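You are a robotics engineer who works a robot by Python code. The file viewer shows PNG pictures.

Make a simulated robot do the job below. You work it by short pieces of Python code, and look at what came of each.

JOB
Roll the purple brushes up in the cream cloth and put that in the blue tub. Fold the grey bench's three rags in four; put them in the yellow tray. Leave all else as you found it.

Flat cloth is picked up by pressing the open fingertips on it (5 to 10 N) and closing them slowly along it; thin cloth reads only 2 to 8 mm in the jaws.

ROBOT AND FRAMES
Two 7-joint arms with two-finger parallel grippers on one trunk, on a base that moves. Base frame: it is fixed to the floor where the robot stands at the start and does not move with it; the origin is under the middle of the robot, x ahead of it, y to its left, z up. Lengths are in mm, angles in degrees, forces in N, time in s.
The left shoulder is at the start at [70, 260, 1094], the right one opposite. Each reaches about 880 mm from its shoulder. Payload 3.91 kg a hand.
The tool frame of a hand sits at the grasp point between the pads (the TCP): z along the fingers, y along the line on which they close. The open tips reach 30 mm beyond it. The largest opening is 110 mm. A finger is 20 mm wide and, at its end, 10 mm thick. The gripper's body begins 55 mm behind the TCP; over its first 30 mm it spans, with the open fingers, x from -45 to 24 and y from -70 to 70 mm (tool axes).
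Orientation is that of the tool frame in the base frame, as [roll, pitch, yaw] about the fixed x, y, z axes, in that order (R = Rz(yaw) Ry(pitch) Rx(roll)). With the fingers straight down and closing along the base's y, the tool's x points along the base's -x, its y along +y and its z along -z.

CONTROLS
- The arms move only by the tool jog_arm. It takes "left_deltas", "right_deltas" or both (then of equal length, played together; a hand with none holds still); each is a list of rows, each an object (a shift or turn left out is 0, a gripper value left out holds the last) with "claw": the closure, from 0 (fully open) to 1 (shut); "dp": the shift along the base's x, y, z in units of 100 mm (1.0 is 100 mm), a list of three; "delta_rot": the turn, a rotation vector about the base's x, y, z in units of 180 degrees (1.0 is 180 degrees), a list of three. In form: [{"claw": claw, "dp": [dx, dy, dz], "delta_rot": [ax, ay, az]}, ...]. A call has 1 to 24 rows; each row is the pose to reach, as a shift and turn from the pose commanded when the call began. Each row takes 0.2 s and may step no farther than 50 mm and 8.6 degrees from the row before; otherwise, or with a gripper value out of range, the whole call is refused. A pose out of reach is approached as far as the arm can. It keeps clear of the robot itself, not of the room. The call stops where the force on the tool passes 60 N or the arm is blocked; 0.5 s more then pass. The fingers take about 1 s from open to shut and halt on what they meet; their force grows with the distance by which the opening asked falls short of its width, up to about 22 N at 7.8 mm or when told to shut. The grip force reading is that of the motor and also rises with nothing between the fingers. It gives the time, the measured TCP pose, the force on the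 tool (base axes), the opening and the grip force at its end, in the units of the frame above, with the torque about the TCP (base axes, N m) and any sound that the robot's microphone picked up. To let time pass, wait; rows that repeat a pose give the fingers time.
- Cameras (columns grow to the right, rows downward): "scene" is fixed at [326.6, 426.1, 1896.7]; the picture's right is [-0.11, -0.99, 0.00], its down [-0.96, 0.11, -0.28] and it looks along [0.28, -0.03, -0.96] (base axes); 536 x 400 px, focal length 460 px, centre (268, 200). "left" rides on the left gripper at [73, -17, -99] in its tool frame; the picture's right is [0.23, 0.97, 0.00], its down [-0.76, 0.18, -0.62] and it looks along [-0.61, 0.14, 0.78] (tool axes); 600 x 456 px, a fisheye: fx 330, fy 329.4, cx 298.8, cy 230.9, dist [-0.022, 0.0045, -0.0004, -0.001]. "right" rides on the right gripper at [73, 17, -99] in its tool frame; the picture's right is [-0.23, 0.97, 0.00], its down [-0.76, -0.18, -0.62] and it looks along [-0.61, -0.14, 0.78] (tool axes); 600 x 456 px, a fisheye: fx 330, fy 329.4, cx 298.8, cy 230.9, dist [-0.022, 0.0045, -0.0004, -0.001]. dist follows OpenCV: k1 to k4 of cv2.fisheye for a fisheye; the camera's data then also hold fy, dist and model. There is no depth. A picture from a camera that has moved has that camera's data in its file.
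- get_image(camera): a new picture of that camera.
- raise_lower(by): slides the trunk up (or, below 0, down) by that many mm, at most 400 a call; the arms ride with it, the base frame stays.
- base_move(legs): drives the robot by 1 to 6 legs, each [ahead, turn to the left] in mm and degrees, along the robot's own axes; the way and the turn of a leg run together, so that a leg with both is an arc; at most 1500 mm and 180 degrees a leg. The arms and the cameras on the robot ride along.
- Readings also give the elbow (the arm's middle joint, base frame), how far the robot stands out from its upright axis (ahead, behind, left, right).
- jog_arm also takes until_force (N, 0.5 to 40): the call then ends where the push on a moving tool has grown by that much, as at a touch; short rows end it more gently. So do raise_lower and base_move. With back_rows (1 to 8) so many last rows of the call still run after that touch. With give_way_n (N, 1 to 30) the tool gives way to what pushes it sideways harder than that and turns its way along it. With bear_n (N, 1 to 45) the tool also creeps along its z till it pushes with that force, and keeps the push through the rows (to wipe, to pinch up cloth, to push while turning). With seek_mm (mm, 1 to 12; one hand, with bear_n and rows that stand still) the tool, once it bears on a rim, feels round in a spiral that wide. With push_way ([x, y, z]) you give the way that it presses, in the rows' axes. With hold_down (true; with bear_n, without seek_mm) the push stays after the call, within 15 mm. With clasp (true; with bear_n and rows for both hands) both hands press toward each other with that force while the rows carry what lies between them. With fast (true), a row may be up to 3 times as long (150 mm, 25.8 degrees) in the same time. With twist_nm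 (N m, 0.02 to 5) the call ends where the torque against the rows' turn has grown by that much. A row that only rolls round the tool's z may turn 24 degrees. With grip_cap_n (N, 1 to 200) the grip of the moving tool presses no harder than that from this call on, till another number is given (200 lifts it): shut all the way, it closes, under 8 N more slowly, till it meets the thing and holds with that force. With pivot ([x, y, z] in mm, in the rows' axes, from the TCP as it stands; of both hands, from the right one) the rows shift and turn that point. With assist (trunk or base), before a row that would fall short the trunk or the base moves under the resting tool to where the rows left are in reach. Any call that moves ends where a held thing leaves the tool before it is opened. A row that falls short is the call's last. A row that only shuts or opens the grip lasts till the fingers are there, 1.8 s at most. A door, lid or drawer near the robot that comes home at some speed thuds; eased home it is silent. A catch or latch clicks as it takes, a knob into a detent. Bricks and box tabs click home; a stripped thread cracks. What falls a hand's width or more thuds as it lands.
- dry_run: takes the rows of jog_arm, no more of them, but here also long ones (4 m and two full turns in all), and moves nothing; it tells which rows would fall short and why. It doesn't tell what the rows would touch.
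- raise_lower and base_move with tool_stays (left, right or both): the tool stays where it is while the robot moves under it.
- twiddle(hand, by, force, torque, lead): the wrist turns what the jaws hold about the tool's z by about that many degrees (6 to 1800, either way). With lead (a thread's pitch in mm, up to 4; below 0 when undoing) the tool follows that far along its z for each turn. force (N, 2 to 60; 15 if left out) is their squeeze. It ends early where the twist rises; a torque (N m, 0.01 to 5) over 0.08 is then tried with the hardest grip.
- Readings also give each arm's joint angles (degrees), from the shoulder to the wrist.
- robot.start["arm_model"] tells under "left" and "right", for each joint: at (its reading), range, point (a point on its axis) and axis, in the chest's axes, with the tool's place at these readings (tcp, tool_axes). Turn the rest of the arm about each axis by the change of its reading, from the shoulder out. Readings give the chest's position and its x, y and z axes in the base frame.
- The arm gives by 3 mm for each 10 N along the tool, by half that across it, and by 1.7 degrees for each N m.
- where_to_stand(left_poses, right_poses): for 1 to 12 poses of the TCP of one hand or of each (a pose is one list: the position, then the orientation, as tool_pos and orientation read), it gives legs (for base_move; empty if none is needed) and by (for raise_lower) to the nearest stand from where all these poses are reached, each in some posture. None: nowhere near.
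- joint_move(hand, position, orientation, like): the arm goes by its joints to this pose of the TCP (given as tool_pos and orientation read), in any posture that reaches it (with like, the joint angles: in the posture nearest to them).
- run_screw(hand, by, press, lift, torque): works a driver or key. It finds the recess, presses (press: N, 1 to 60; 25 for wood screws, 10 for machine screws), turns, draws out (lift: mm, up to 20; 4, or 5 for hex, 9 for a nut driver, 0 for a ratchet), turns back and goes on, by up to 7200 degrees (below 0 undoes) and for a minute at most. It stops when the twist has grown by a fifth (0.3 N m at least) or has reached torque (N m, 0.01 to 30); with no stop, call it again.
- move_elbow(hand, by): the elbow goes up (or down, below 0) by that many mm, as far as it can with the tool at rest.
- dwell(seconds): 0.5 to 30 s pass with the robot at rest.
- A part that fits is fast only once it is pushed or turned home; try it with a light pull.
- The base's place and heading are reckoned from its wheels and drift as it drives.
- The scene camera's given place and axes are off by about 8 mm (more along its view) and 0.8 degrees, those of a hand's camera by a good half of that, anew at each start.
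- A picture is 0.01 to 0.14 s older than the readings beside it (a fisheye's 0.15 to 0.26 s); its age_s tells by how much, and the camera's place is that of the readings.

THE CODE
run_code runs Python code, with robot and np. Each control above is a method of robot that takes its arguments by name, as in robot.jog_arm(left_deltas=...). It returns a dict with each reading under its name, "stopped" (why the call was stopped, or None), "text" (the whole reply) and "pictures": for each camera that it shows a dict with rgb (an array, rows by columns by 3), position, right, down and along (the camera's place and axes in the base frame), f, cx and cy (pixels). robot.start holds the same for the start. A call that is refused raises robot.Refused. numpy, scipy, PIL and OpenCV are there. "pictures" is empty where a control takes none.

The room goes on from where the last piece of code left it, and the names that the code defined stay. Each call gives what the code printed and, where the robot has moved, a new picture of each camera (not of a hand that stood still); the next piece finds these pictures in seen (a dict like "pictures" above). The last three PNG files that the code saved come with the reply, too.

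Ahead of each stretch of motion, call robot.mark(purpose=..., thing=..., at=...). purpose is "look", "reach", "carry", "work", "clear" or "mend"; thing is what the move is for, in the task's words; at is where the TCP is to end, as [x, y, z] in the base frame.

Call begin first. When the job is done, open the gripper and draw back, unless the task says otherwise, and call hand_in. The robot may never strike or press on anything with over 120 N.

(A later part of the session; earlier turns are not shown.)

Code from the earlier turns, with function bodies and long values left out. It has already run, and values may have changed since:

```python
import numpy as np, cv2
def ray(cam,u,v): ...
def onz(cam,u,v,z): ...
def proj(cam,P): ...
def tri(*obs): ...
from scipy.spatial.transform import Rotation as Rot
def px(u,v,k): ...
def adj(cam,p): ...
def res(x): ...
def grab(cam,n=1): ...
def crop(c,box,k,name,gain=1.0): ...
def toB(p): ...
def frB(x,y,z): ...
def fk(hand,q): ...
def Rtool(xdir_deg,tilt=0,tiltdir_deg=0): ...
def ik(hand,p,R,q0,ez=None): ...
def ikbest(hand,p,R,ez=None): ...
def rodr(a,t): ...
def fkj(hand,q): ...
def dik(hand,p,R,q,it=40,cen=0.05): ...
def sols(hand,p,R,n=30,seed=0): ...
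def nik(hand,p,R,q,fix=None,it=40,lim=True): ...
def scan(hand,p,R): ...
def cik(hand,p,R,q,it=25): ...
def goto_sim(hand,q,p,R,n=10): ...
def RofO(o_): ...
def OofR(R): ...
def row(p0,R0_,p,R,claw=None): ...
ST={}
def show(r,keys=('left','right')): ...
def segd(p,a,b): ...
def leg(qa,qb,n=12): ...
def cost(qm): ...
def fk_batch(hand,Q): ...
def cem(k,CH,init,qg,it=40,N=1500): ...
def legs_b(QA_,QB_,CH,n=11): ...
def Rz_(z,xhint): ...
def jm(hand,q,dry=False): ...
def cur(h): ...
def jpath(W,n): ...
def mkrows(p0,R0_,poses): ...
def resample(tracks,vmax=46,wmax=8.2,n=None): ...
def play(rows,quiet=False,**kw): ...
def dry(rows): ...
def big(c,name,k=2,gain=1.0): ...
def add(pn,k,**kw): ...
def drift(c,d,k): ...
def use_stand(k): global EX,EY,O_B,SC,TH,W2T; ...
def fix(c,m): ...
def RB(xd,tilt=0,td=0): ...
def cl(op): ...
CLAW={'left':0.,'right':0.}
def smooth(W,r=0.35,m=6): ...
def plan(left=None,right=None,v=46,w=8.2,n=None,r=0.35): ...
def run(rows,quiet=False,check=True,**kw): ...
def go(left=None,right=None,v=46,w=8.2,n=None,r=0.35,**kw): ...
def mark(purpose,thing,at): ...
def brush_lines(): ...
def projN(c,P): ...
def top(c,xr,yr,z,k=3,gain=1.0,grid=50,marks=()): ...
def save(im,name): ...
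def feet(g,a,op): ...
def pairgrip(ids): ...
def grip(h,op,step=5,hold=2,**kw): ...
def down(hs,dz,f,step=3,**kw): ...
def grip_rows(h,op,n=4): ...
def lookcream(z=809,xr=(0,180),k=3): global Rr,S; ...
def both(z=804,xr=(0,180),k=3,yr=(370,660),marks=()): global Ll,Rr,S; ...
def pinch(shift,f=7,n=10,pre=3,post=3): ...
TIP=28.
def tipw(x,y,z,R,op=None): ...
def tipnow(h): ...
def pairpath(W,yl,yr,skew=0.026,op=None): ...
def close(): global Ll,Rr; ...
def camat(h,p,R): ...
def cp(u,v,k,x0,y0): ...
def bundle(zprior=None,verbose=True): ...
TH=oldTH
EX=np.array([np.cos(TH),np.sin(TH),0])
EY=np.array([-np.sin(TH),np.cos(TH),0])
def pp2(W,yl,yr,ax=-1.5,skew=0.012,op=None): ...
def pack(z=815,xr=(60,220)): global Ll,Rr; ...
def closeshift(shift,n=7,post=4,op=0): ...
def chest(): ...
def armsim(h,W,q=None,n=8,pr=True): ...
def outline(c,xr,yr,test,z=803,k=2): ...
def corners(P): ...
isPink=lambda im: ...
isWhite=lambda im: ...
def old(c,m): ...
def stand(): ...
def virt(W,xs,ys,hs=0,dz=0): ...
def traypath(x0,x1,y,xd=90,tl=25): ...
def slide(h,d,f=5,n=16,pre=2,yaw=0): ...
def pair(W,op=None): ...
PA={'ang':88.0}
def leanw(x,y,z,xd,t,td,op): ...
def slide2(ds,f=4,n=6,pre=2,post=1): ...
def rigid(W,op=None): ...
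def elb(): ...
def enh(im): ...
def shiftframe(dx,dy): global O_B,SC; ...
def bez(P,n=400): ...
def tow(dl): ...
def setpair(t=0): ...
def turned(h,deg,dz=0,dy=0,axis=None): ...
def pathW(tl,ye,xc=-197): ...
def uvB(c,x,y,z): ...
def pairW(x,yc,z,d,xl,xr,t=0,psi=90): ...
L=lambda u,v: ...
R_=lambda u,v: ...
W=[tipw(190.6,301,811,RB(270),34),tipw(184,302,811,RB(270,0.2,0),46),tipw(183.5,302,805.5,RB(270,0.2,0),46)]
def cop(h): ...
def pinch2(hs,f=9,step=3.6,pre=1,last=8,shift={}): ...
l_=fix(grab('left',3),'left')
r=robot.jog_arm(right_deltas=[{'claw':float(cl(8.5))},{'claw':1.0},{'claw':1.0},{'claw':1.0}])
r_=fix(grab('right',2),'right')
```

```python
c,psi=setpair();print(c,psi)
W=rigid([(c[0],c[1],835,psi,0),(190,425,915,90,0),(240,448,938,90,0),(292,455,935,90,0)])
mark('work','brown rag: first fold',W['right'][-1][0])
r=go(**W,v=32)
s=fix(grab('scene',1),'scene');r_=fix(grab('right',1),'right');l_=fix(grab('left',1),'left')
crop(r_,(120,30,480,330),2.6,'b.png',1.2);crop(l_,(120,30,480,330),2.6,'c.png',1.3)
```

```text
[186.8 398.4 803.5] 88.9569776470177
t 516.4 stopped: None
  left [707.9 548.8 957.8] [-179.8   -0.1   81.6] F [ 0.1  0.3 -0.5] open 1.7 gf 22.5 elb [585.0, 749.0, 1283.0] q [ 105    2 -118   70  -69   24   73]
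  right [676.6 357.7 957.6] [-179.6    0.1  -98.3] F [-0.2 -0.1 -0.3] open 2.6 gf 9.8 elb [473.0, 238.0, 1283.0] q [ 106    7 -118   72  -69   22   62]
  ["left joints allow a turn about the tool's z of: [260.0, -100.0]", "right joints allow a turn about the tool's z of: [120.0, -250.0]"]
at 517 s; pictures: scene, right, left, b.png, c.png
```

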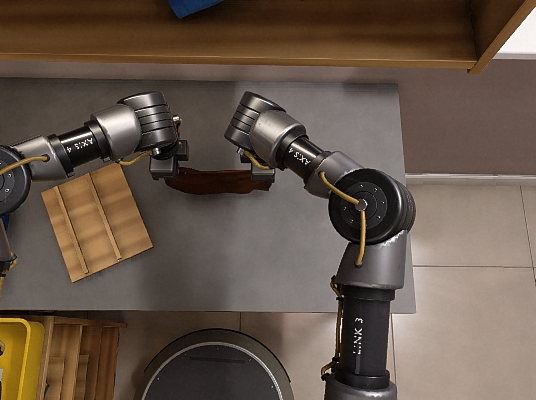

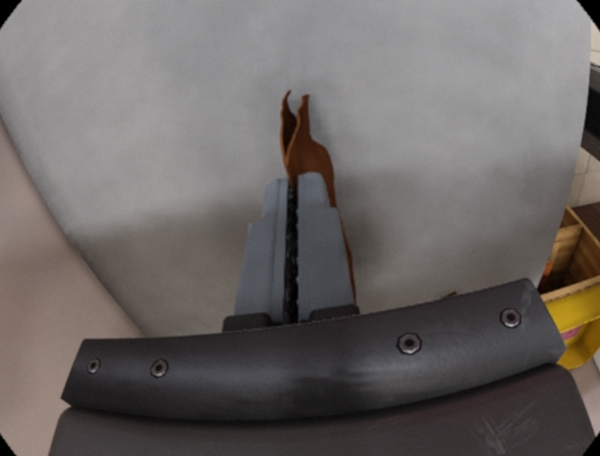

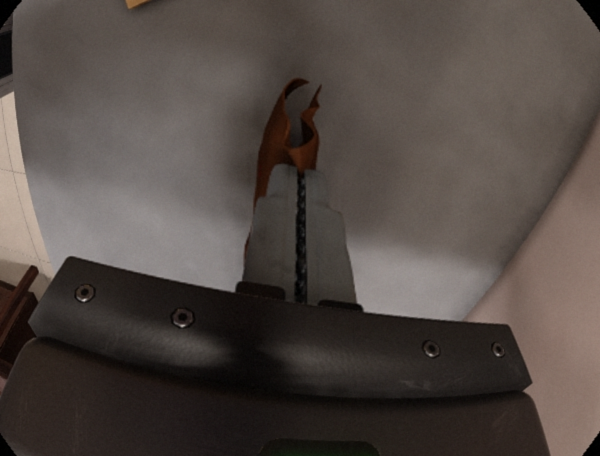

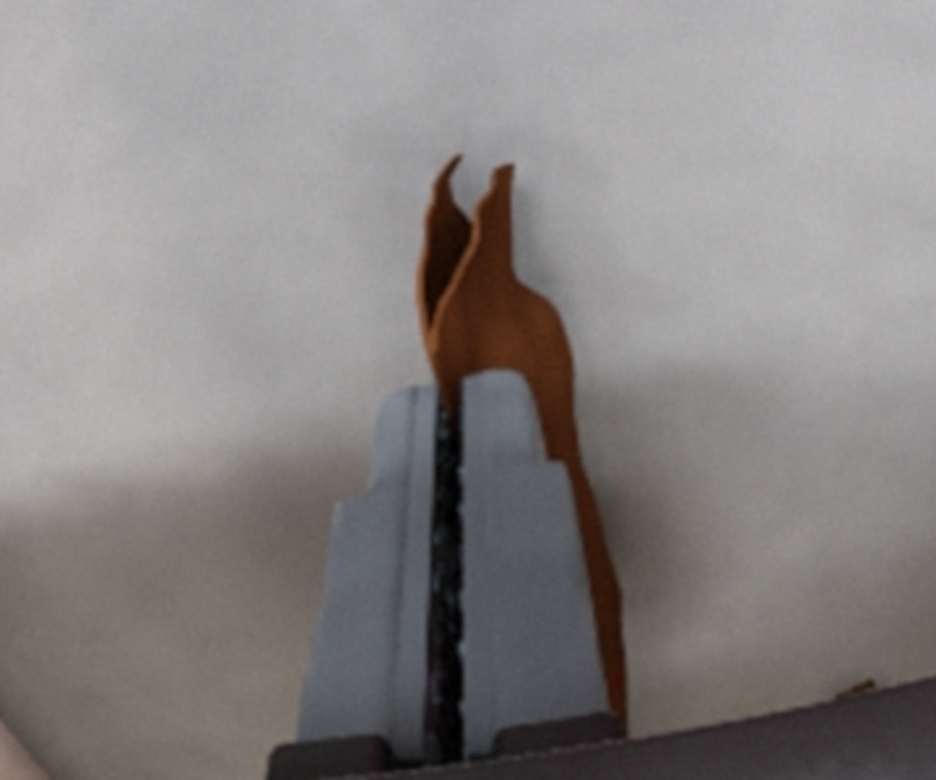

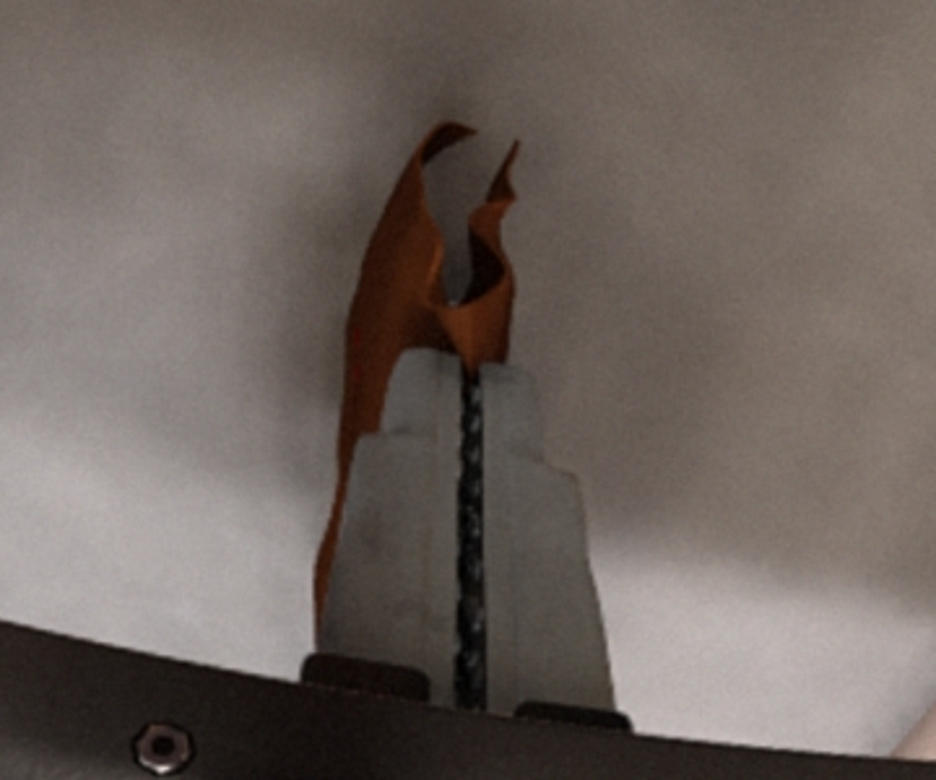

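```python
W=rigid([(268,455,913,90,2),(222,455,882,90,8),(172,455,845,90,16),(138,455,819,90,23),(122,455,810.5,90,25)])
mark('work','brown rag: first fold',W['right'][-1][0])
r=go(**W,v=26)
s=fix(grab('scene',2),'scene');r_=fix(grab('right',2),'right');l_=fix(grab('left',2),'left')
save(top(s,(70,280),(300,610),805,3,1.4),'a.png')
save(np.hstack([top(l_,(90,260),(480,610),804,4,1.6,grid=20),top(r_,(90,260),(300,430),804,4,1.3,grid=20)]),'b.png')
print(tipnow('left'),tipnow('right'))
```

```text
t 519.7 stopped: None
  left [526.  576.3 836. ] [155.1   0.   82.2] F [ 0.2  0.5 -0.4] open 1.7 gf 22.3 elb [574.0, 691.0, 1221.0] q [  97   -7 -127  122  -71  -32  134]
  right [496.1 386.3 836.6] [-155.2   -0.5  -98.1] F [-0.2  0.3 -0.1] open 2.6 gf 9.5 elb [478.0, 221.0, 1202.0] q [  94    9 -124  128  -71  -40  114]
  ["left joints allow a turn about the tool's z of: [310.0, -40.0]", "right joints allow a turn about the tool's z of: [60.0, -280.0]"]
[121.2 551.1 810.6] [121.5 358.5 811.2]
at 520 s; pictures: scene, right, left, a.png, b.png
```

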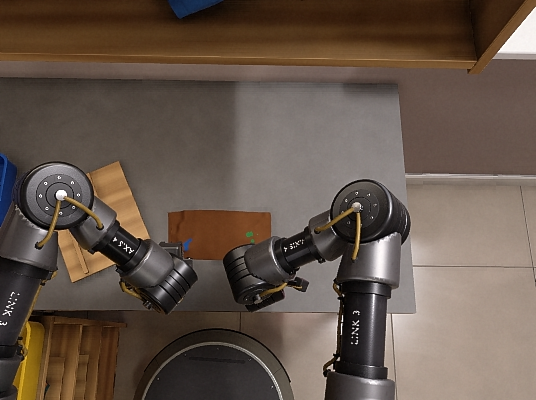

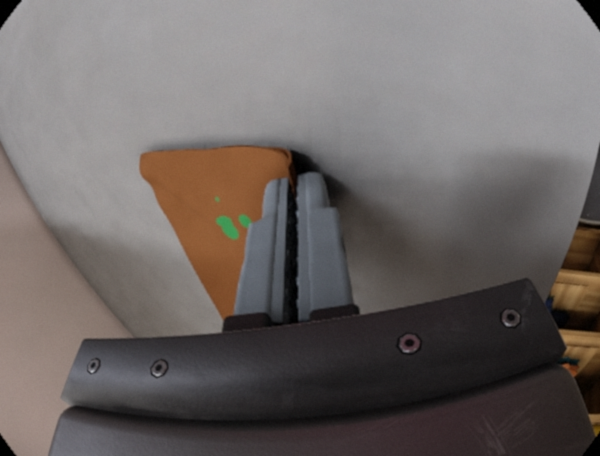

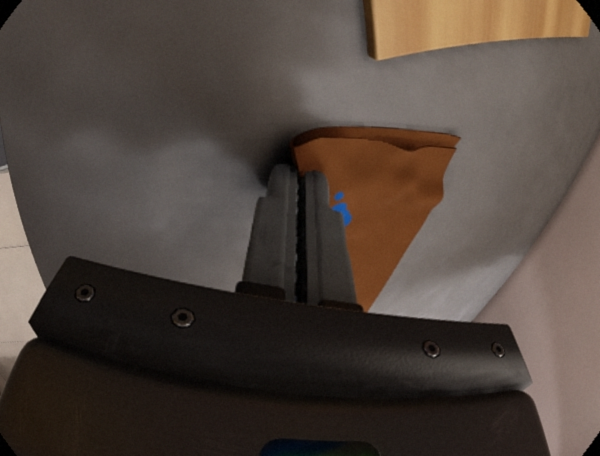

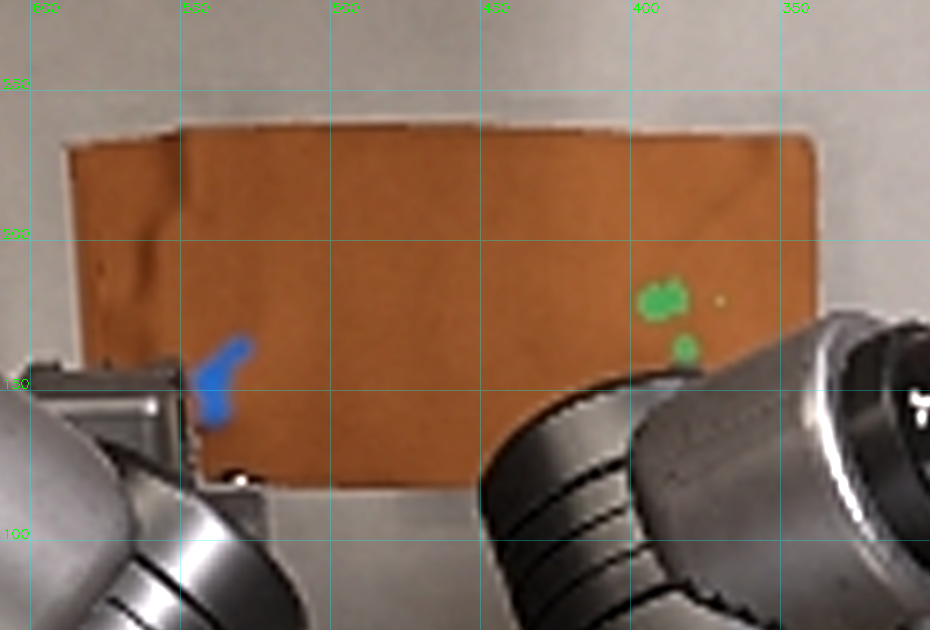

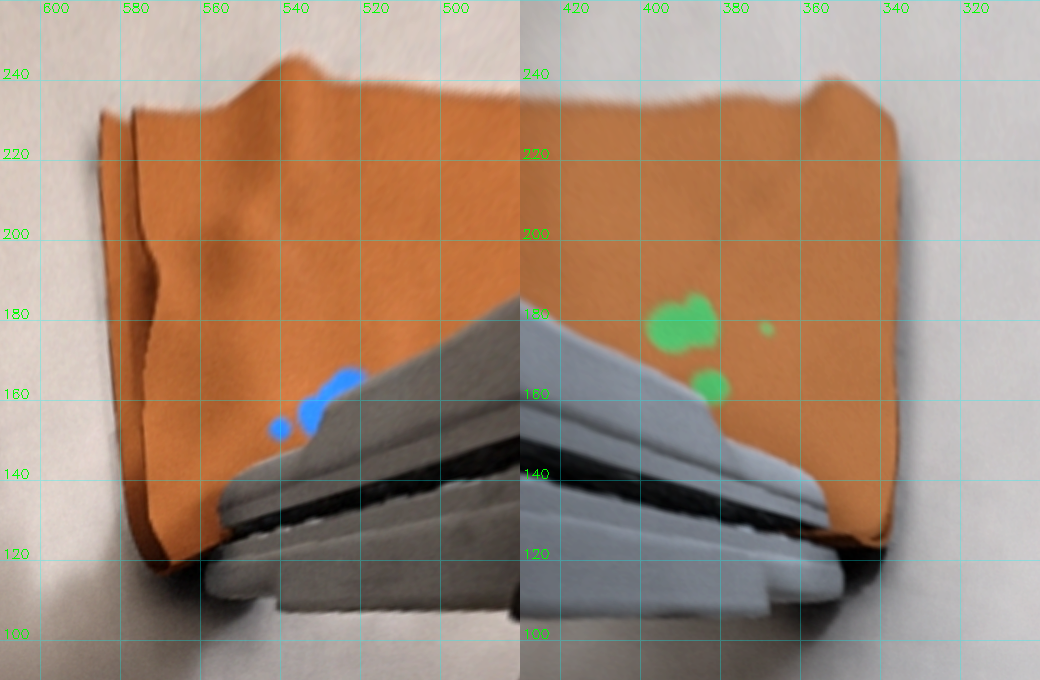

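```python
setpair(25)
W=rigid([(112,455,812,90,25,24)])
mark('clear','brown rag',W['right'][-1][0])
r=go(**W,n=4)
W=rigid([(104,455,832,90,22,32)])
WL=W['left']+[tipw(170,532,838,RB(90,4,0),32),tipw(186,527,826,RB(90),32),tipw(186,527,808.5,RB(90),32)]
WR=W['right']+[tipw(170,370,838,RB(270,4,0),32),tipw(186,372,826,RB(270),32),tipw(186,372,808.5,RB(270),32)]
rows=plan(left=WL,right=WR,v=30);print(dry(rows))
mark('work','brown rag: bare the lower hem',WR[-1][0])
r=run(rows)
r=slide2({'left':(-13.5,0),'right':(-13.5,0)},f=4,n=6)
s=fix(grab('scene',2),'scene');r_=fix(grab('right',2),'right');l_=fix(grab('left',2),'left')
save(top(s,(70,280),(300,610),805,3,1.4),'a.png')
save(np.hstack([top(l_,(90,260),(480,610),804,4,1.6,grid=20),top(r_,(90,260),(300,430),804,4,1.3,grid=20)]),'b.png')
print(tipnow('left'),tipnow('right'))
```

```text
t 521.0 stopped: None
  left [516.4 578.  837.6] [154.6   0.   82.1] F [ 0.1  0.5 -0.4] open 23.8 gf 0.1 elb [570.0, 681.0, 1221.0] q [  97   -9 -127  124  -73  -33  138]
  right [486.6 387.1 838.4] [-155.2   -0.5  -98.2] F [-0.3  0.2 -0.1] open 23.5 gf 0.1 elb [480.0, 228.0, 1203.0] q [  94    8 -125  130  -72  -40  118]
  ["left joints allow a turn about the tool's z of: [310.0, -30.0]", "right joints allow a turn about the tool's z of: [50.0, -290.0]"]
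every row is in reach
t 522.5 stopped: None
  left [598.6 540.6 836.2] [-179.7    0.3   81.2] F [ 0.3  0.4 -0.5] open 31.7 gf 0.1 elb [594.0, 747.0, 1219.0] q [  96    2 -121   92  -59    5   93]
  right [573.6 387.7 835.9] [-179.9   -0.2  -99. ] F [ 0.1 -0.1 -0.7] open 31.4 gf 0.2 elb [473.0, 206.0, 1211.0] q [  94   12 -118   96  -62    2   80]
  ["left joints allow a turn about the tool's z of: [270.0, -80.0]", "right joints allow a turn about the tool's z of: [100.0, -260.0]"]
t 524.6 stopped: None
  left [586.1 542.9 831.7] [179.9   0.4  81.3] F [2.6 0.2 5.8] open 31.7 gf 0.0 elb [595.0, 749.0, 1214.0] q [  95    2 -120   94  -60    3   95]
  right [560.7 390.  832.1] [-179.6   -0.1  -99.1] F [2.2 0.  4. ] open 31.2 gf 0.0 elb [472.0, 202.0, 1207.0] q [  94   12 -118   99  -62   -1   82]
  ["left joints allow a turn about the tool's z of: [280.0, -80.0]", "right joints allow a turn about the tool's z of: [90.0, -260.0]"]
[174.1 527.1 803.7] [173.2 372.3 804.1]
at 525 s; pictures: scene, right, left, a.png, b.png
```

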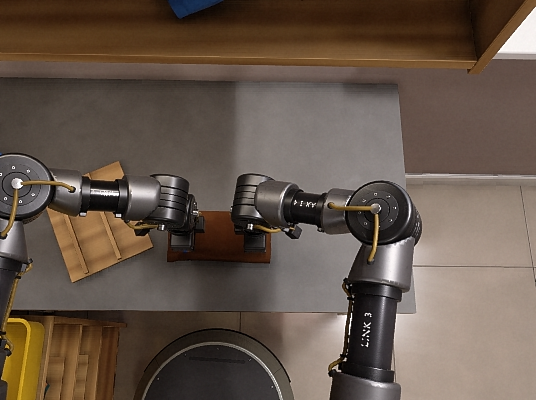

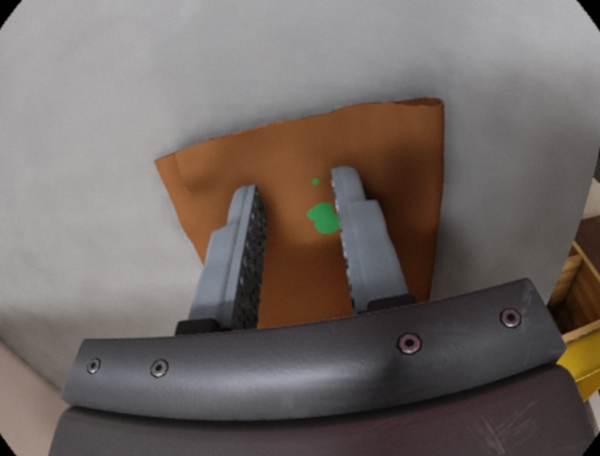

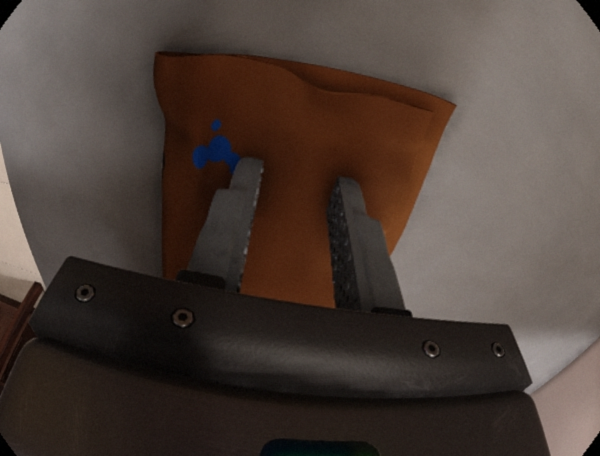

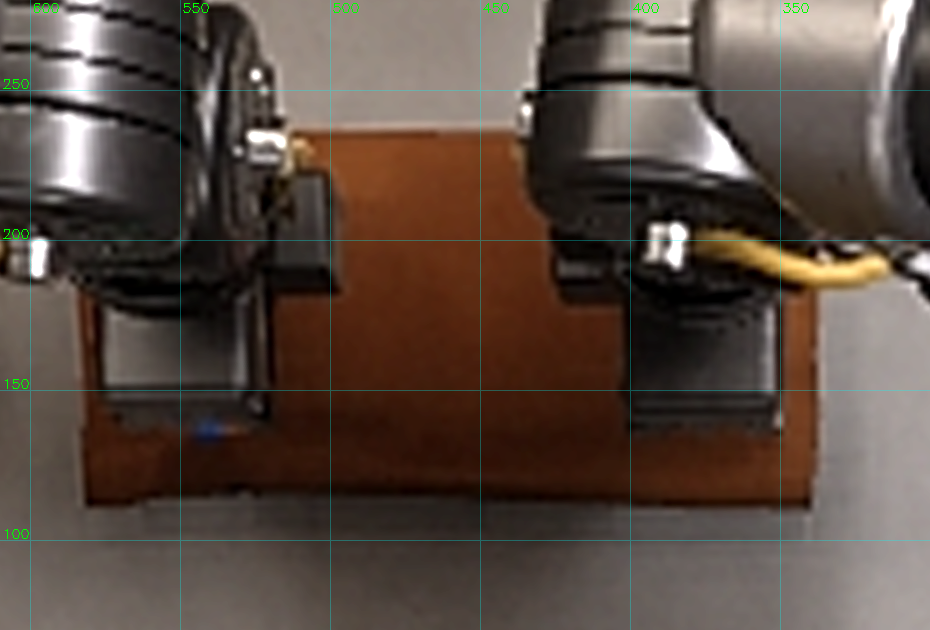

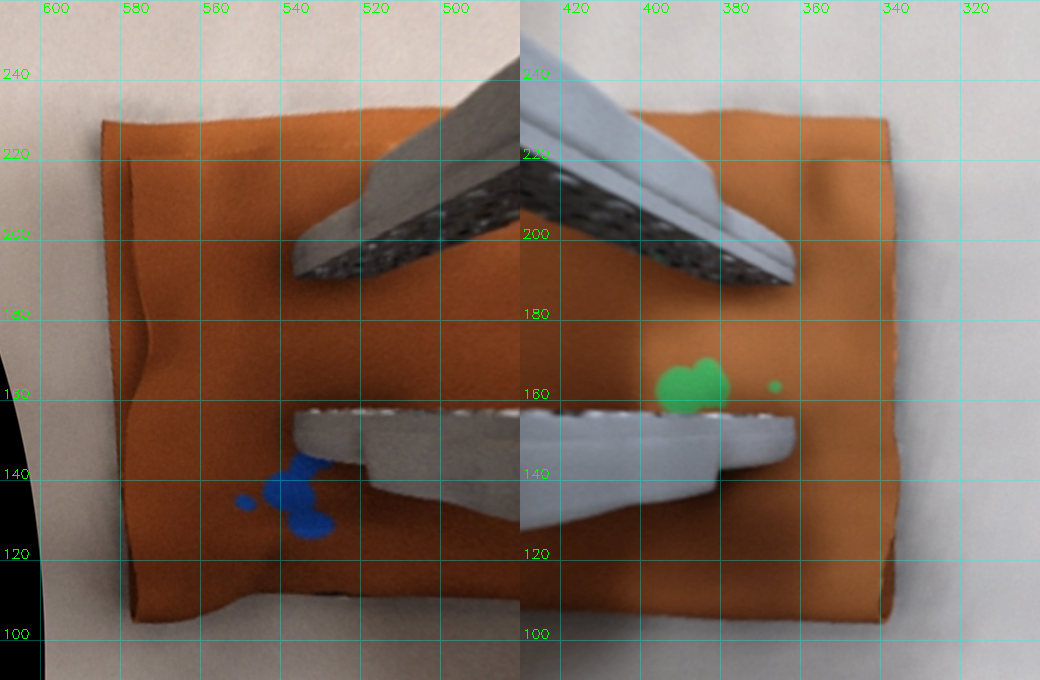

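```python
x0,y0,h0=stand();print(x0,y0,h0)
def rel_from(pl,pr,t=0):
    a=toB(pl[0]+pl[1][:,2]*TIP);b=toB(pr[0]+pr[1][:,2]*TIP);c=(a+b)/2;psi=np.degrees(np.arctan2(*(a-b)[1::-1]))
    M=Rot.from_euler('z',psi+np.degrees(TH),degrees=True).as_matrix();c0=frB(*c)
    PA['rel']={h:(M.T@(p[0]-c0),M.T@p[1]) for h,p in(('left',pl),('right',pr))};return c,psi
far=lambda z,dx=0:leanw(233+dx,460,z,0,16,180,44);near=lambda z,dx=0:leanw(113+dx,460,z,0,16,0,44)
for nm in('RF','LF'):
    print('=====',nm)
    fl,fr=(near,far) if nm=='RF' else (far,near)
    WL=[tipw(174,530,835,RB(88),34),fl(850),fl(803)];WR=[tipw(173,370,835,RB(272),34),fr(850),fr(803)]
    print(dry(plan(left=WL,right=WR))[:300])
    c,psi=rel_from(WL[-1],WR[-1]);print(c,psi)
    Wl=rigid([(c[0],c[1],880,psi,0),(170,480,945,(psi+89)/2,0),(150,560,962,89,0)])
    T=rigid([(-360,925,900,180,0),(-360,900,828,180,0),(-360,967,768,180,0),(-360,1024,721,180,-6)])
    for h,W in(('left',WL),('right',WR)):
        print(h);armsim(h,W+Wl[h]+virt(T[h],x0,y0,88,-100))
```

```text
-310.33184067451197 513.4839264143167 -3.355585870330513
===== RF
every row is in reach
[173.  460.  805.8] 180.0
left
[174. 530. 863.] err 0.0 q [  99.    3. -119.   97.  -61.    5.   94.] elb [ 148.  737. 1239.] wr [ 174.  530. 1053.]
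[115. 460. 880.] err 0.0 q [ 107.  -15. -124.  109.  -58.   -9.   34.] elb [ 112.  623. 1288.] wr [  62.  460. 1062.]
[115. 460. 833.] err 0.0 q [  98.  -14. -123.  104.  -62.  -15.   30.] elb [ 125.  628. 1228.] wr [  62.  460. 1015.]
[115. 460. 907.] err 0.0 q [ 104.  -11. -114.  110.  -69.   -9.   32.] elb [ 124.  647. 1277.] wr [  62.  460. 1090.]
[129. 521. 972.] err 0.0 q [ 111.   10. -111.  123.  -59.   -6.  -21.] elb [ 129.  781. 1325.] wr [  92.  559. 1155.]
[151. 618. 989.] err 0.0 q [ 113.   30. -114.  121.  -53.   10.  -86.] elb [ 101.  911. 1319.] wr [ 152.  671. 1172.]
[ 104.  611. 1027.] err 0.0 q [ 118.   30. -110.  131.  -54.   11.  -76.] elb [  87.  912. 1351.] wr [ 105.  664. 1210.]
[ 79. 612. 955.] err 0.0 q [ 109.   28. -114.  135.  -52.   -2.  -75.] elb [ 112.  900. 1300.] wr [  80.  665. 1138.]
[146. 610. 895.] err 0.0 q [ 101.   27. -118.  118.  -49.   -1.  -91.] elb [ 125.  895. 1250.] wr [ 147.  663. 1078.]
[205. 609. 848.] err 0.0 q [  95.   23. -120.   97.  -47.   11. -103.] elb [ 137.  869. 1215.] wr [ 226.  661. 1029.]
right
[173. 370. 863.] err 0.0 q [  97.   13. -117.  101.  -64.    2.   82.] elb [ 112.  167. 1230.] wr [ 173.  370. 1053.]
[231. 460. 880.] err 0.0 q [ 101.  -12. -135.   63.  -54.   45.  -15.] elb [ 111.  323. 1245.] wr [ 283.  460. 1062.]
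[231. 460. 833.] err 0.0 q [  94.  -13. -135.   56.  -58.   42.  -20.] elb [ 113.  329. 1199.] wr [ 283.  460. 1015.]
[231. 460. 907.] err 0.0 q [ 102.  -10. -129.   62.  -63.   44.  -20.] elb [ 111.  317. 1254.] wr [ 283.  460. 1090.]
[211. 439. 972.] err 0.0 q [ 103.    9. -106.   83.  -69.   28.   29.] elb [ 111.  198. 1271.] wr [ 247.  401. 1155.]
[149. 502. 989.] err 0.0 q [ 99.   9. -93. 105. -70.   7.  95.] elb [ 114.  195. 1256.] wr [ 148.  450. 1172.]
[ 101.  495. 1027.] err 0.0 q [105.  11. -91. 116. -70.   9. 107.] elb [ 105.  185. 1292.] wr [ 100.  443. 1210.]
[ 76. 496. 955.] err 0.0 q [ 97.   9. -96. 121. -67.  -2. 110.] elb [ 116.  194. 1240.] wr [  75.  444. 1138.]
[143. 494. 895.] err 0.0 q [  91.    9. -101.  104.  -63.   -2.   92.] elb [ 118.  192. 1196.] wr [ 142.  442. 1078.]
[203. 493. 848.] err 0.0 q [  87.    6. -105.   81.  -61.    9.   76.] elb [ 120.  218. 1167.] wr [ 220.  440. 1029.]
===== LF
every row is in reach
[173.  460.  805.8] 0.0
left
[174. 530. 863.] err 0.0 q [  99.    3. -119.   97.  -61.    5.   94.] elb [ 148.  737. 1239.] wr [ 174.  530. 1053.]
[231. 460. 880.] err 0.0 q [ 101.  -16. -139.   60.  -47.   50.   -2.] elb [ 120.  620. 1244.] wr [ 283.  460. 1062.]
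[231. 460. 833.] err 0.0 q [  93.  -17. -137.   51.  -54.   46.  -11.] elb [ 119.  613. 1193.] wr [ 283.  460. 1015.]
[231. 460. 907.] err 0.0 q [ 101.  -15. -131.   57.  -61.   47.  -12.] elb [ 121.  625. 1247.] wr [ 283.  460. 1090.]
[211. 521. 972.] err 0.0 q [ 102.   10. -105.   86.  -68.   26.   36.] elb [ 144.  781. 1270.] wr [ 249.  557. 1155.]
[151. 618. 989.] err 0.0 q [101.  33. -96. 120. -69.   8.  92.] elb [ 112.  924. 1259.] wr [ 152.  670. 1172.]
[ 104.  611. 1027.] err 0.0 q [107.  32. -93. 131. -69.  11. 104.] elb [ 105.  922. 1292.] wr [ 105.  664. 1210.]
[ 79. 612. 955.] err 0.0 q [ 98.  31. -97. 135. -67.  -2. 106.] elb [ 119.  915. 1240.] wr [  80.  664. 1138.]
[146. 610. 895.] err 0.0 q [  90.   31. -101.  117.  -64.   -4.   87.] elb [ 122.  913. 1193.] wr [ 147.  663. 1078.]
[205. 609. 848.] err 0.0 q [  86.   26. -104.   95.  -62.    6.   71.] elb [ 131.  884. 1167.] wr [ 226.  661. 1029.]
right
[173. 370. 863.] err 0.0 q [  97.   13. -117.  101.  -64.    2.   82.] elb [ 112.  167. 1230.] wr [ 173.  370. 1053.]
[115. 460. 880.] err 0.0 q [ 104.   -5. -121.  117.  -61.  -16.   25.] elb [ 112.  285. 1274.] wr [  62.  460. 1062.]
[115. 460. 833.] err 0.0 q [  98.   -6. -125.  113.  -59.  -20.   23.] elb [ 118.  291. 1233.] wr [  62.  460. 1015.]
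[115. 460. 907.] err 0.0 q [ 108.   -4. -119.  119.  -62.  -12.   26.] elb [ 107.  280. 1298.] wr [  62.  460. 1090.]
[129. 439. 972.] err 0.0 q [ 114.   11. -116.  123.  -52.   -5.  -29.] elb [  88.  182. 1339.] wr [  91.  403. 1155.]
[149. 502. 989.] err 0.0 q [ 114.    6. -115.  107.  -46.   14.  -78.] elb [  93.  215. 1339.] wr [ 148.  450. 1172.]
[ 101.  495. 1027.] err 0.0 q [ 119.    8. -110.  118.  -47.   13.  -69.] elb [  76.  201. 1372.] wr [ 100.  443. 1210.]
[ 76. 496. 955.] err 0.0 q [ 111.    6. -115.  122.  -45.    1.  -68.] elb [  99.  217. 1322.] wr [  75.  444. 1138.]
[143. 494. 895.] err 0.0 q [ 103.    5. -121.  106.  -43.    3.  -82.] elb [ 114.  219. 1270.] wr [ 142.  442. 1078.]
[203. 493. 848.] err 0.0 q [  97.    2. -125.   85.  -40.   17.  -93.] elb [ 121.  240. 1225.] wr [ 221.  440. 1029.]
at 525 s; pictures: scene
```

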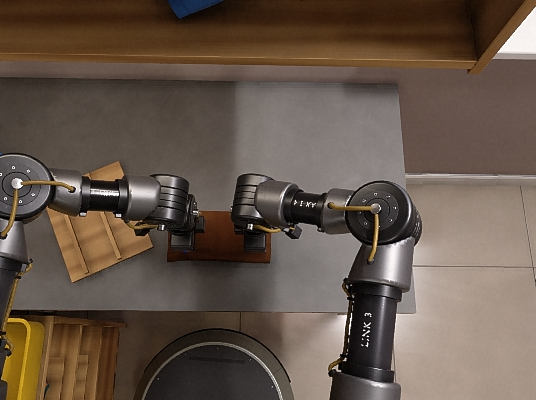

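```python
WL=[tipw(174,528,830,RB(90),32),tipw(125,515,850,RB(40,9,0),40),leanw(108,455,842,0,16,0,44)]
WR=[tipw(173,371,830,RB(270),32),tipw(220,395,850,RB(320,9,180),40),leanw(237,458,842,0,16,180,44)]
rows=plan(left=WL,right=WR,v=36);print(dry(rows))
mark('reach','brown rag second crease',leanw(233,458,803,0,16,180,44)[0])
r=run(rows)
r_=fix(grab('right',3),'right');l_=fix(grab('left',3),'left')
save(top(r_,(180,260),(380,540),803.5,6,1.3,grid=10),'a.png');save(top(l_,(85,165),(380,540),806,6,1.8,grid=10),'b.png')
print(toB(r_['position']),toB(l_['position']))
```

```text
every row is in reach
t 527.7 stopped: None
  left [509.5 481.4 870.2] [-179.6  -16.4   -9.4] F [ 0.   0.6 -0.7] open 44.9 gf 0.0 elb [549.0, 649.0, 1257.0] q [ 102  -14 -119  108  -66  -12   33]
  right [634.8 465.  869.8] [179.9  16.1  -8.9] F [ 0.  -0.4 -0.4] open 44.4 gf 0.1 elb [494.0, 351.0, 1221.0] q [  97  -11 -130   57  -64   42  -23]
  ["left joints allow a turn about the tool's z of: [160.0, -140.0]", "right joints allow a turn about the tool's z of: [210.0, -160.0]"]
[334.1 438.6 941.3] [150.5 469.3 987.9]
at 528 s; pictures: scene, right, left, a.png, b.png
```

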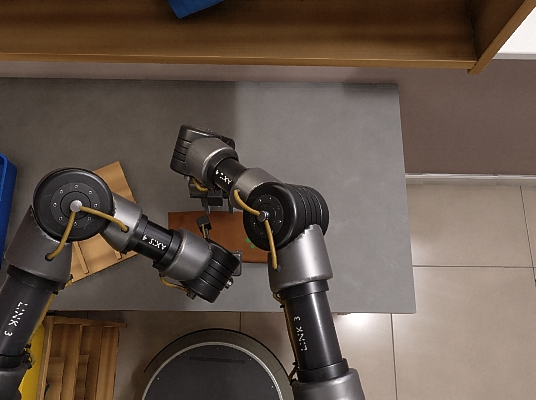

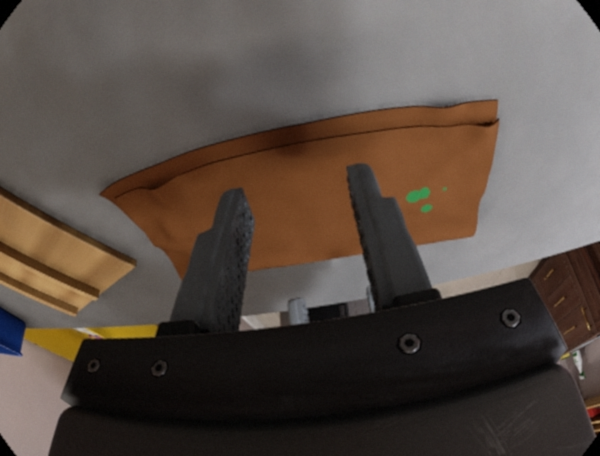

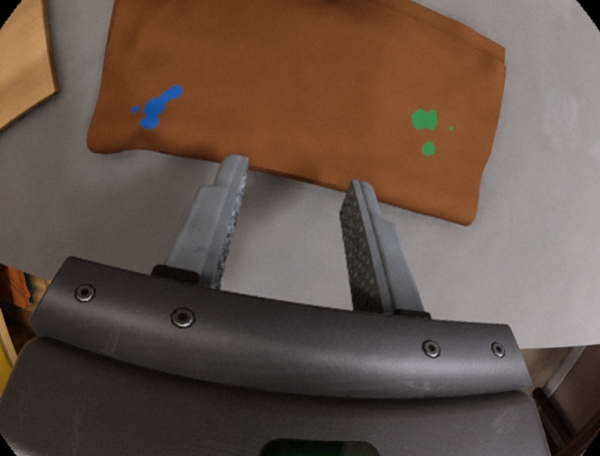

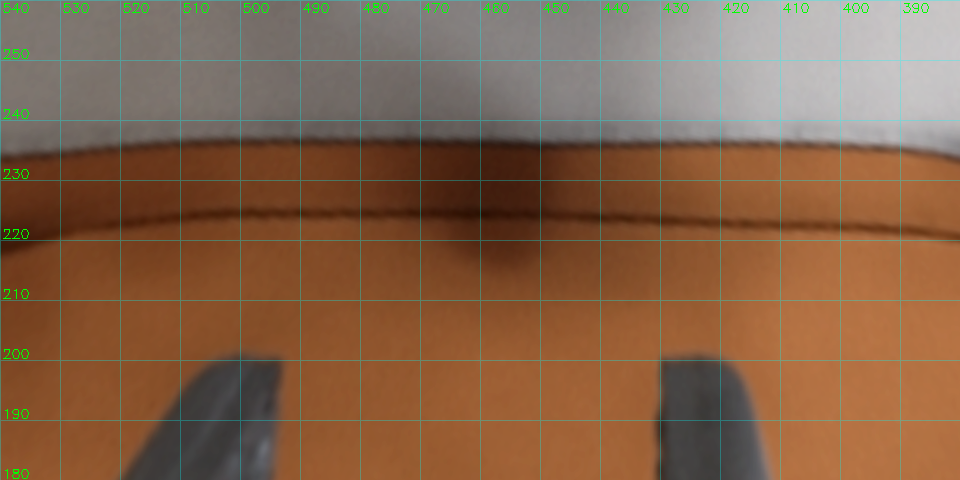

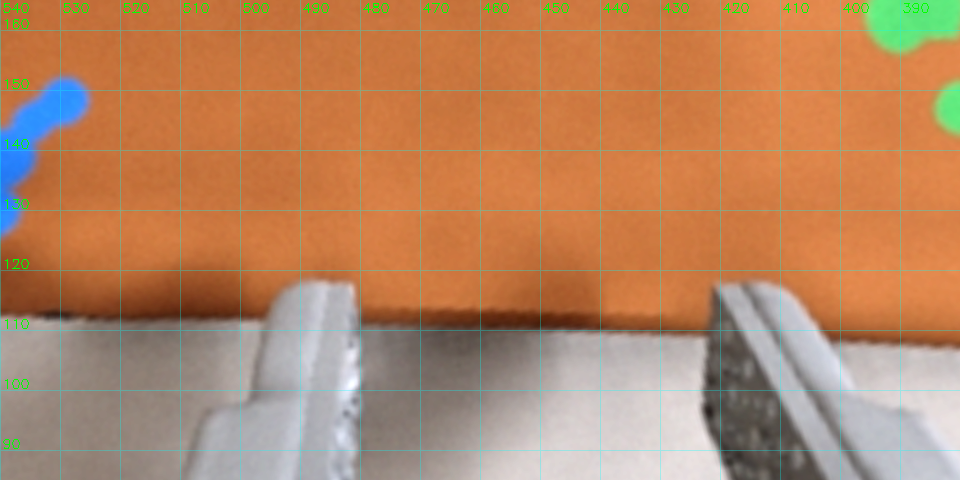

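```python
cR=[toB(onz(r_,*p,804)).round(1) for p in[(498,100),(100,196)]];cL=[toB(onz(l_,*p,807)).round(1) for p in[(90,150),(474,223)]];print(cR,cL)
ycR=(cR[0][1]+cR[1][1])/2;ycL=(cL[0][1]+cL[1][1])/2;print(ycR,ycL)
assert abs(ycR-460)<6 and abs(ycL-459)<6
yR=ycR-2.5;yL=ycL-5
WL=[leanw(112,yL,822,2,16,2,44),leanw(112.4,yL,806,2,16,2,44)]
WR=[leanw(236.3,yR,822,0,16,180,44),leanw(236.3,yR,805,0,16,180,44)]
rows=plan(left=WL,right=WR,n=5);print(dry(rows))
r=run(rows)
r=robot.jog_arm(left_deltas=[{'dp':[0,0,-0.005]}]*3,right_deltas=[{'dp':[0,0,-0.005]}]*3,bear_n=9);show(r)
print(cop('left'),cop('right'))
def lowc(h,td):
    p,R=cur(h);t=p+R[:,2]*TIP;c=[t+s*10*R[:,0] for s in(1,-1)];return toB(min(c,key=lambda q:q[2])).round(1)
print(lowc('left',0),lowc('right',180))
r_=fix(grab('right',2),'right');l_=fix(grab('left',2),'left')
crop(r_,(170,100,430,260),3.8,'a.png',1.4);crop(l_,(170,80,430,240),3.8,'b.png',1.6)
```

```text
[array([233.9, 337.6, 804. ]), array([224.3, 586.8, 804. ])] [array([107.6, 581.3, 807. ]), array([109.3, 328.8, 807. ])]
462.2 455.04999999999995
every row is in reach
t 529.7 stopped: None
  left [515.6 475.8 835.2] [-180.   -15.8   -7. ] F [ 0.   0.4 -0.3] open 43.7 gf 0.0 elb [555.0, 651.0, 1213.0] q [  95  -14 -119  102  -68  -15   30]
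  right [635.1 466.9 835.3] [179.8  16.   -9. ] F [ 0.2 -0.4 -0.3] open 44.4 gf 0.1 elb [494.0, 360.0, 1188.0] q [  92  -13 -130   52  -65   40  -26]
  ["left joints allow a turn about the tool's z of: [210.0, -140.0]", "right joints allow a turn about the tool's z of: [210.0, -160.0]"]
t 530.5 stopped: None
  left [516.1 475.8 832.7] [179.9 -15.9  -7. ] F [-1.3  1.7 10.3] open 43.7 gf 0.1 elb [555.0, 651.0, 1210.0] q [  94  -14 -119  101  -67  -15   30]
  right [634.5 467.  832.7] [-180.    15.6   -9.1] F [ 4.1 -1.8 11.1] open 44.4 gf 0.0 elb [494.0, 358.0, 1186.0] q [  91  -12 -130   52  -65   39  -26]
  ["left joints allow a turn about the tool's z of: [210.0, -140.0]", "right joints allow a turn about the tool's z of: [210.0, -160.0]"]
(array([ -6.5, -10.4]), array([-1.3,  1.7, 10.3]), array([-0.1,  0. , -0. ])) (array([ 5.7, 11.4]), array([ 4.1, -1.8, 11.1]), array([ 0.1, -0.1, -0. ]))
[113.5 449.9 803. ] [235.9 459.9 803. ]
at 531 s; pictures: scene, right, left, a.png, b.png
```

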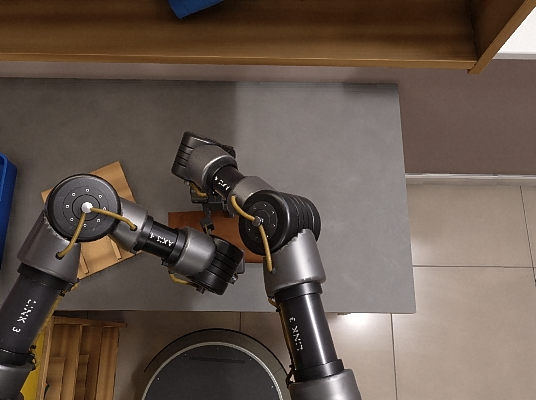

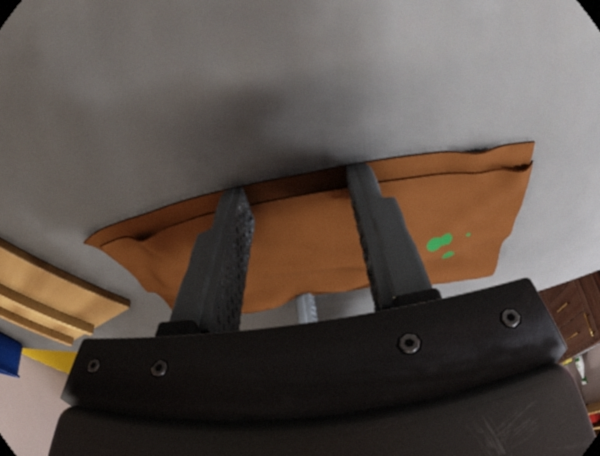

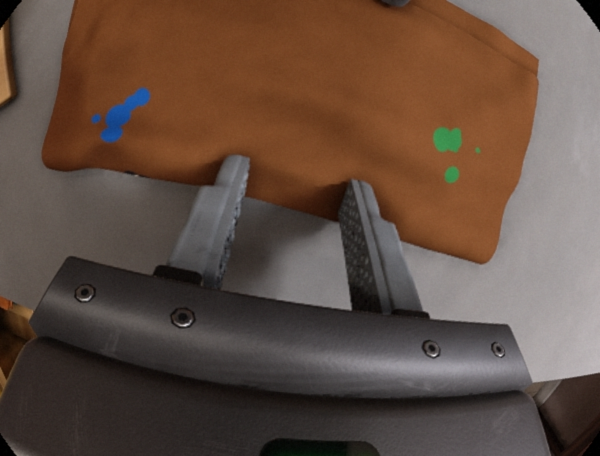

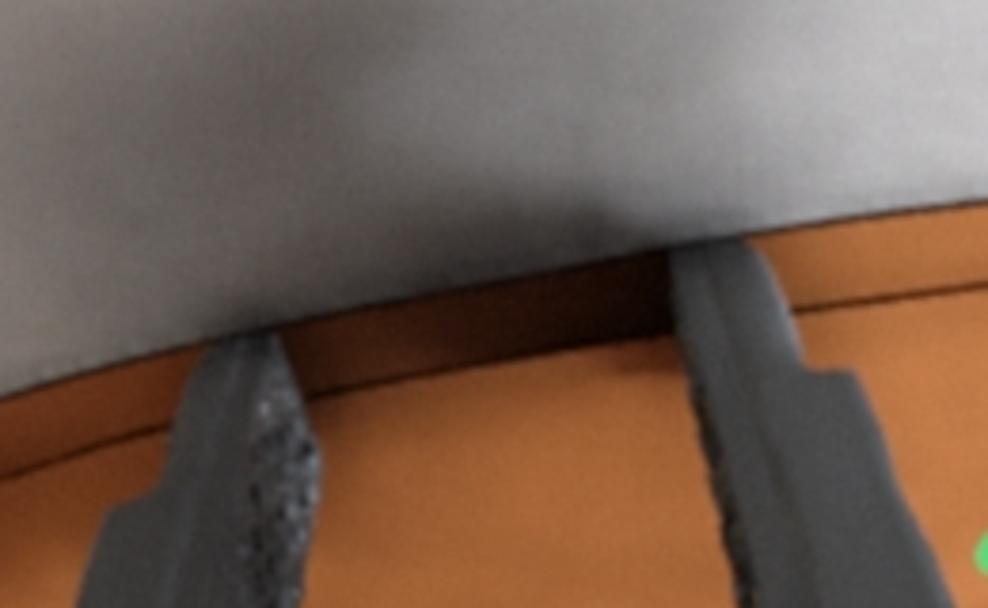

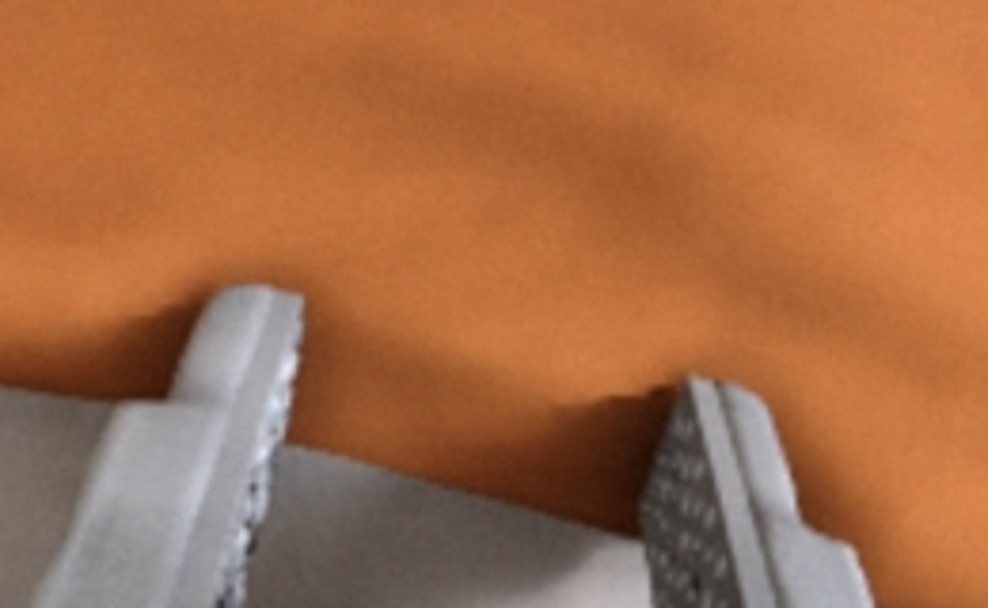

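```python
lc=lowc('left',0)
save(top(l_,(90,160),(390,520),804,7,1.8,grid=10,marks=feet((lc[0]+9.6,lc[1]),2,44)),'b.png');print(ST['left_wrist_torque'],ST['right_wrist_torque'])
```

```text
[-0.06, 0.04, -0.04] [0.08, -0.11, -0.01]
at 531 s; pictures: b.png
```

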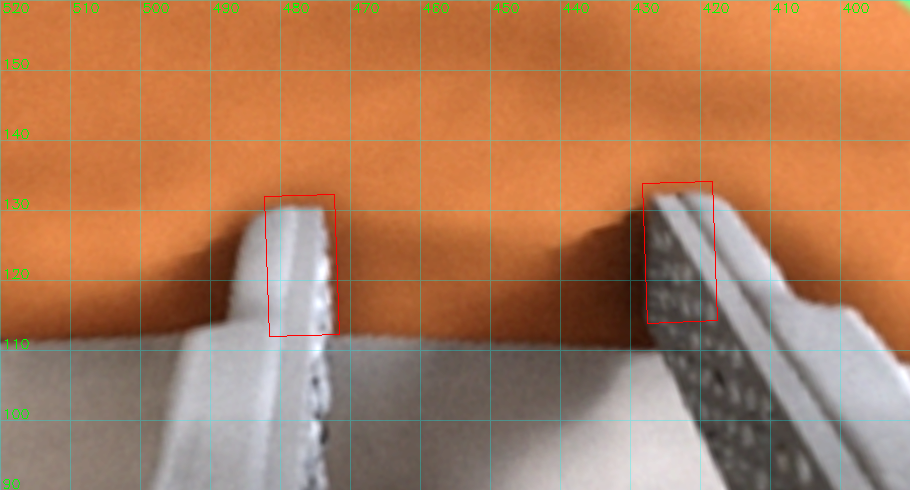

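```python
r=go(left=[leanw(112,450.5,807,-1,16,-1,44),leanw(111.6,450.5,804.5,-2,16,-2,44)],n=2,r=0.1)
def pinch3(hs,f=9,step=4.4,pre=2,last=13,post=3):
    a={};n=max(int(np.round((110*(1-CLAW[h])-last)/step)) for h in hs)
    for h in hs:
        o0=110*(1-CLAW[h]);ops=[o0]*pre+[o0+(last-o0)*(i+1)/n for i in range(n)]+[0]*post
        a[h+'_deltas']=[{'claw':float(cl(o)),'dp':[0,0,-0.005]} for o in ops]
    r=robot.jog_arm(**a,bear_n=f)
    for h in hs:CLAW[h]=1.0
    show(r,hs);return r
r=pinch3(['left','right'],f=9,post=2)
print(lowc('left',0),lowc('right',180))
s=fix(grab('scene',2),'scene');r_=fix(grab('right',2),'right');l_=fix(grab('left',2),'left')
crop(r_,(60,90,560,330),2,'a.png',1.4);crop(l_,(30,0,570,290),1.9,'b.png',1.5)
```

```text
t 531.2 stopped: None
  left [515.6 475.9 832.7] [-179.8  -16.1  -10.7] F [ 1.2 -0.1  7.7] open 43.7 gf 0.1 elb [556.0, 653.0, 1211.0] q [  95  -13 -119  102  -66  -16   27]
  ["left joints allow a turn about the tool's z of: [200.0, -150.0]"]
t 538.8 stopped: None
  left [515.1 477.1 832.6] [179.8 -16.  -11. ] F [-0.9  0.2  8.1] open 4.6 gf 3.6 elb [557.0, 656.0, 1211.0] q [  95  -13 -119  102  -66  -16   26]
  right [633.6 469.  832.5] [-179.7   15.6   -8.9] F [ 0.1  2.4 10.9] open 6.0 gf 4.9 elb [494.0, 357.0, 1186.0] q [  91  -12 -129   52  -65   39  -26]
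  ["left joints allow a turn about the tool's z of: [200.0, -150.0]", "right joints allow a turn about the tool's z of: [210.0, -160.0]"]
[112.3 451.1 802.9] [234.6 461.9 802.8]
at 539 s; pictures: scene, right, left, a.png, b.png
```

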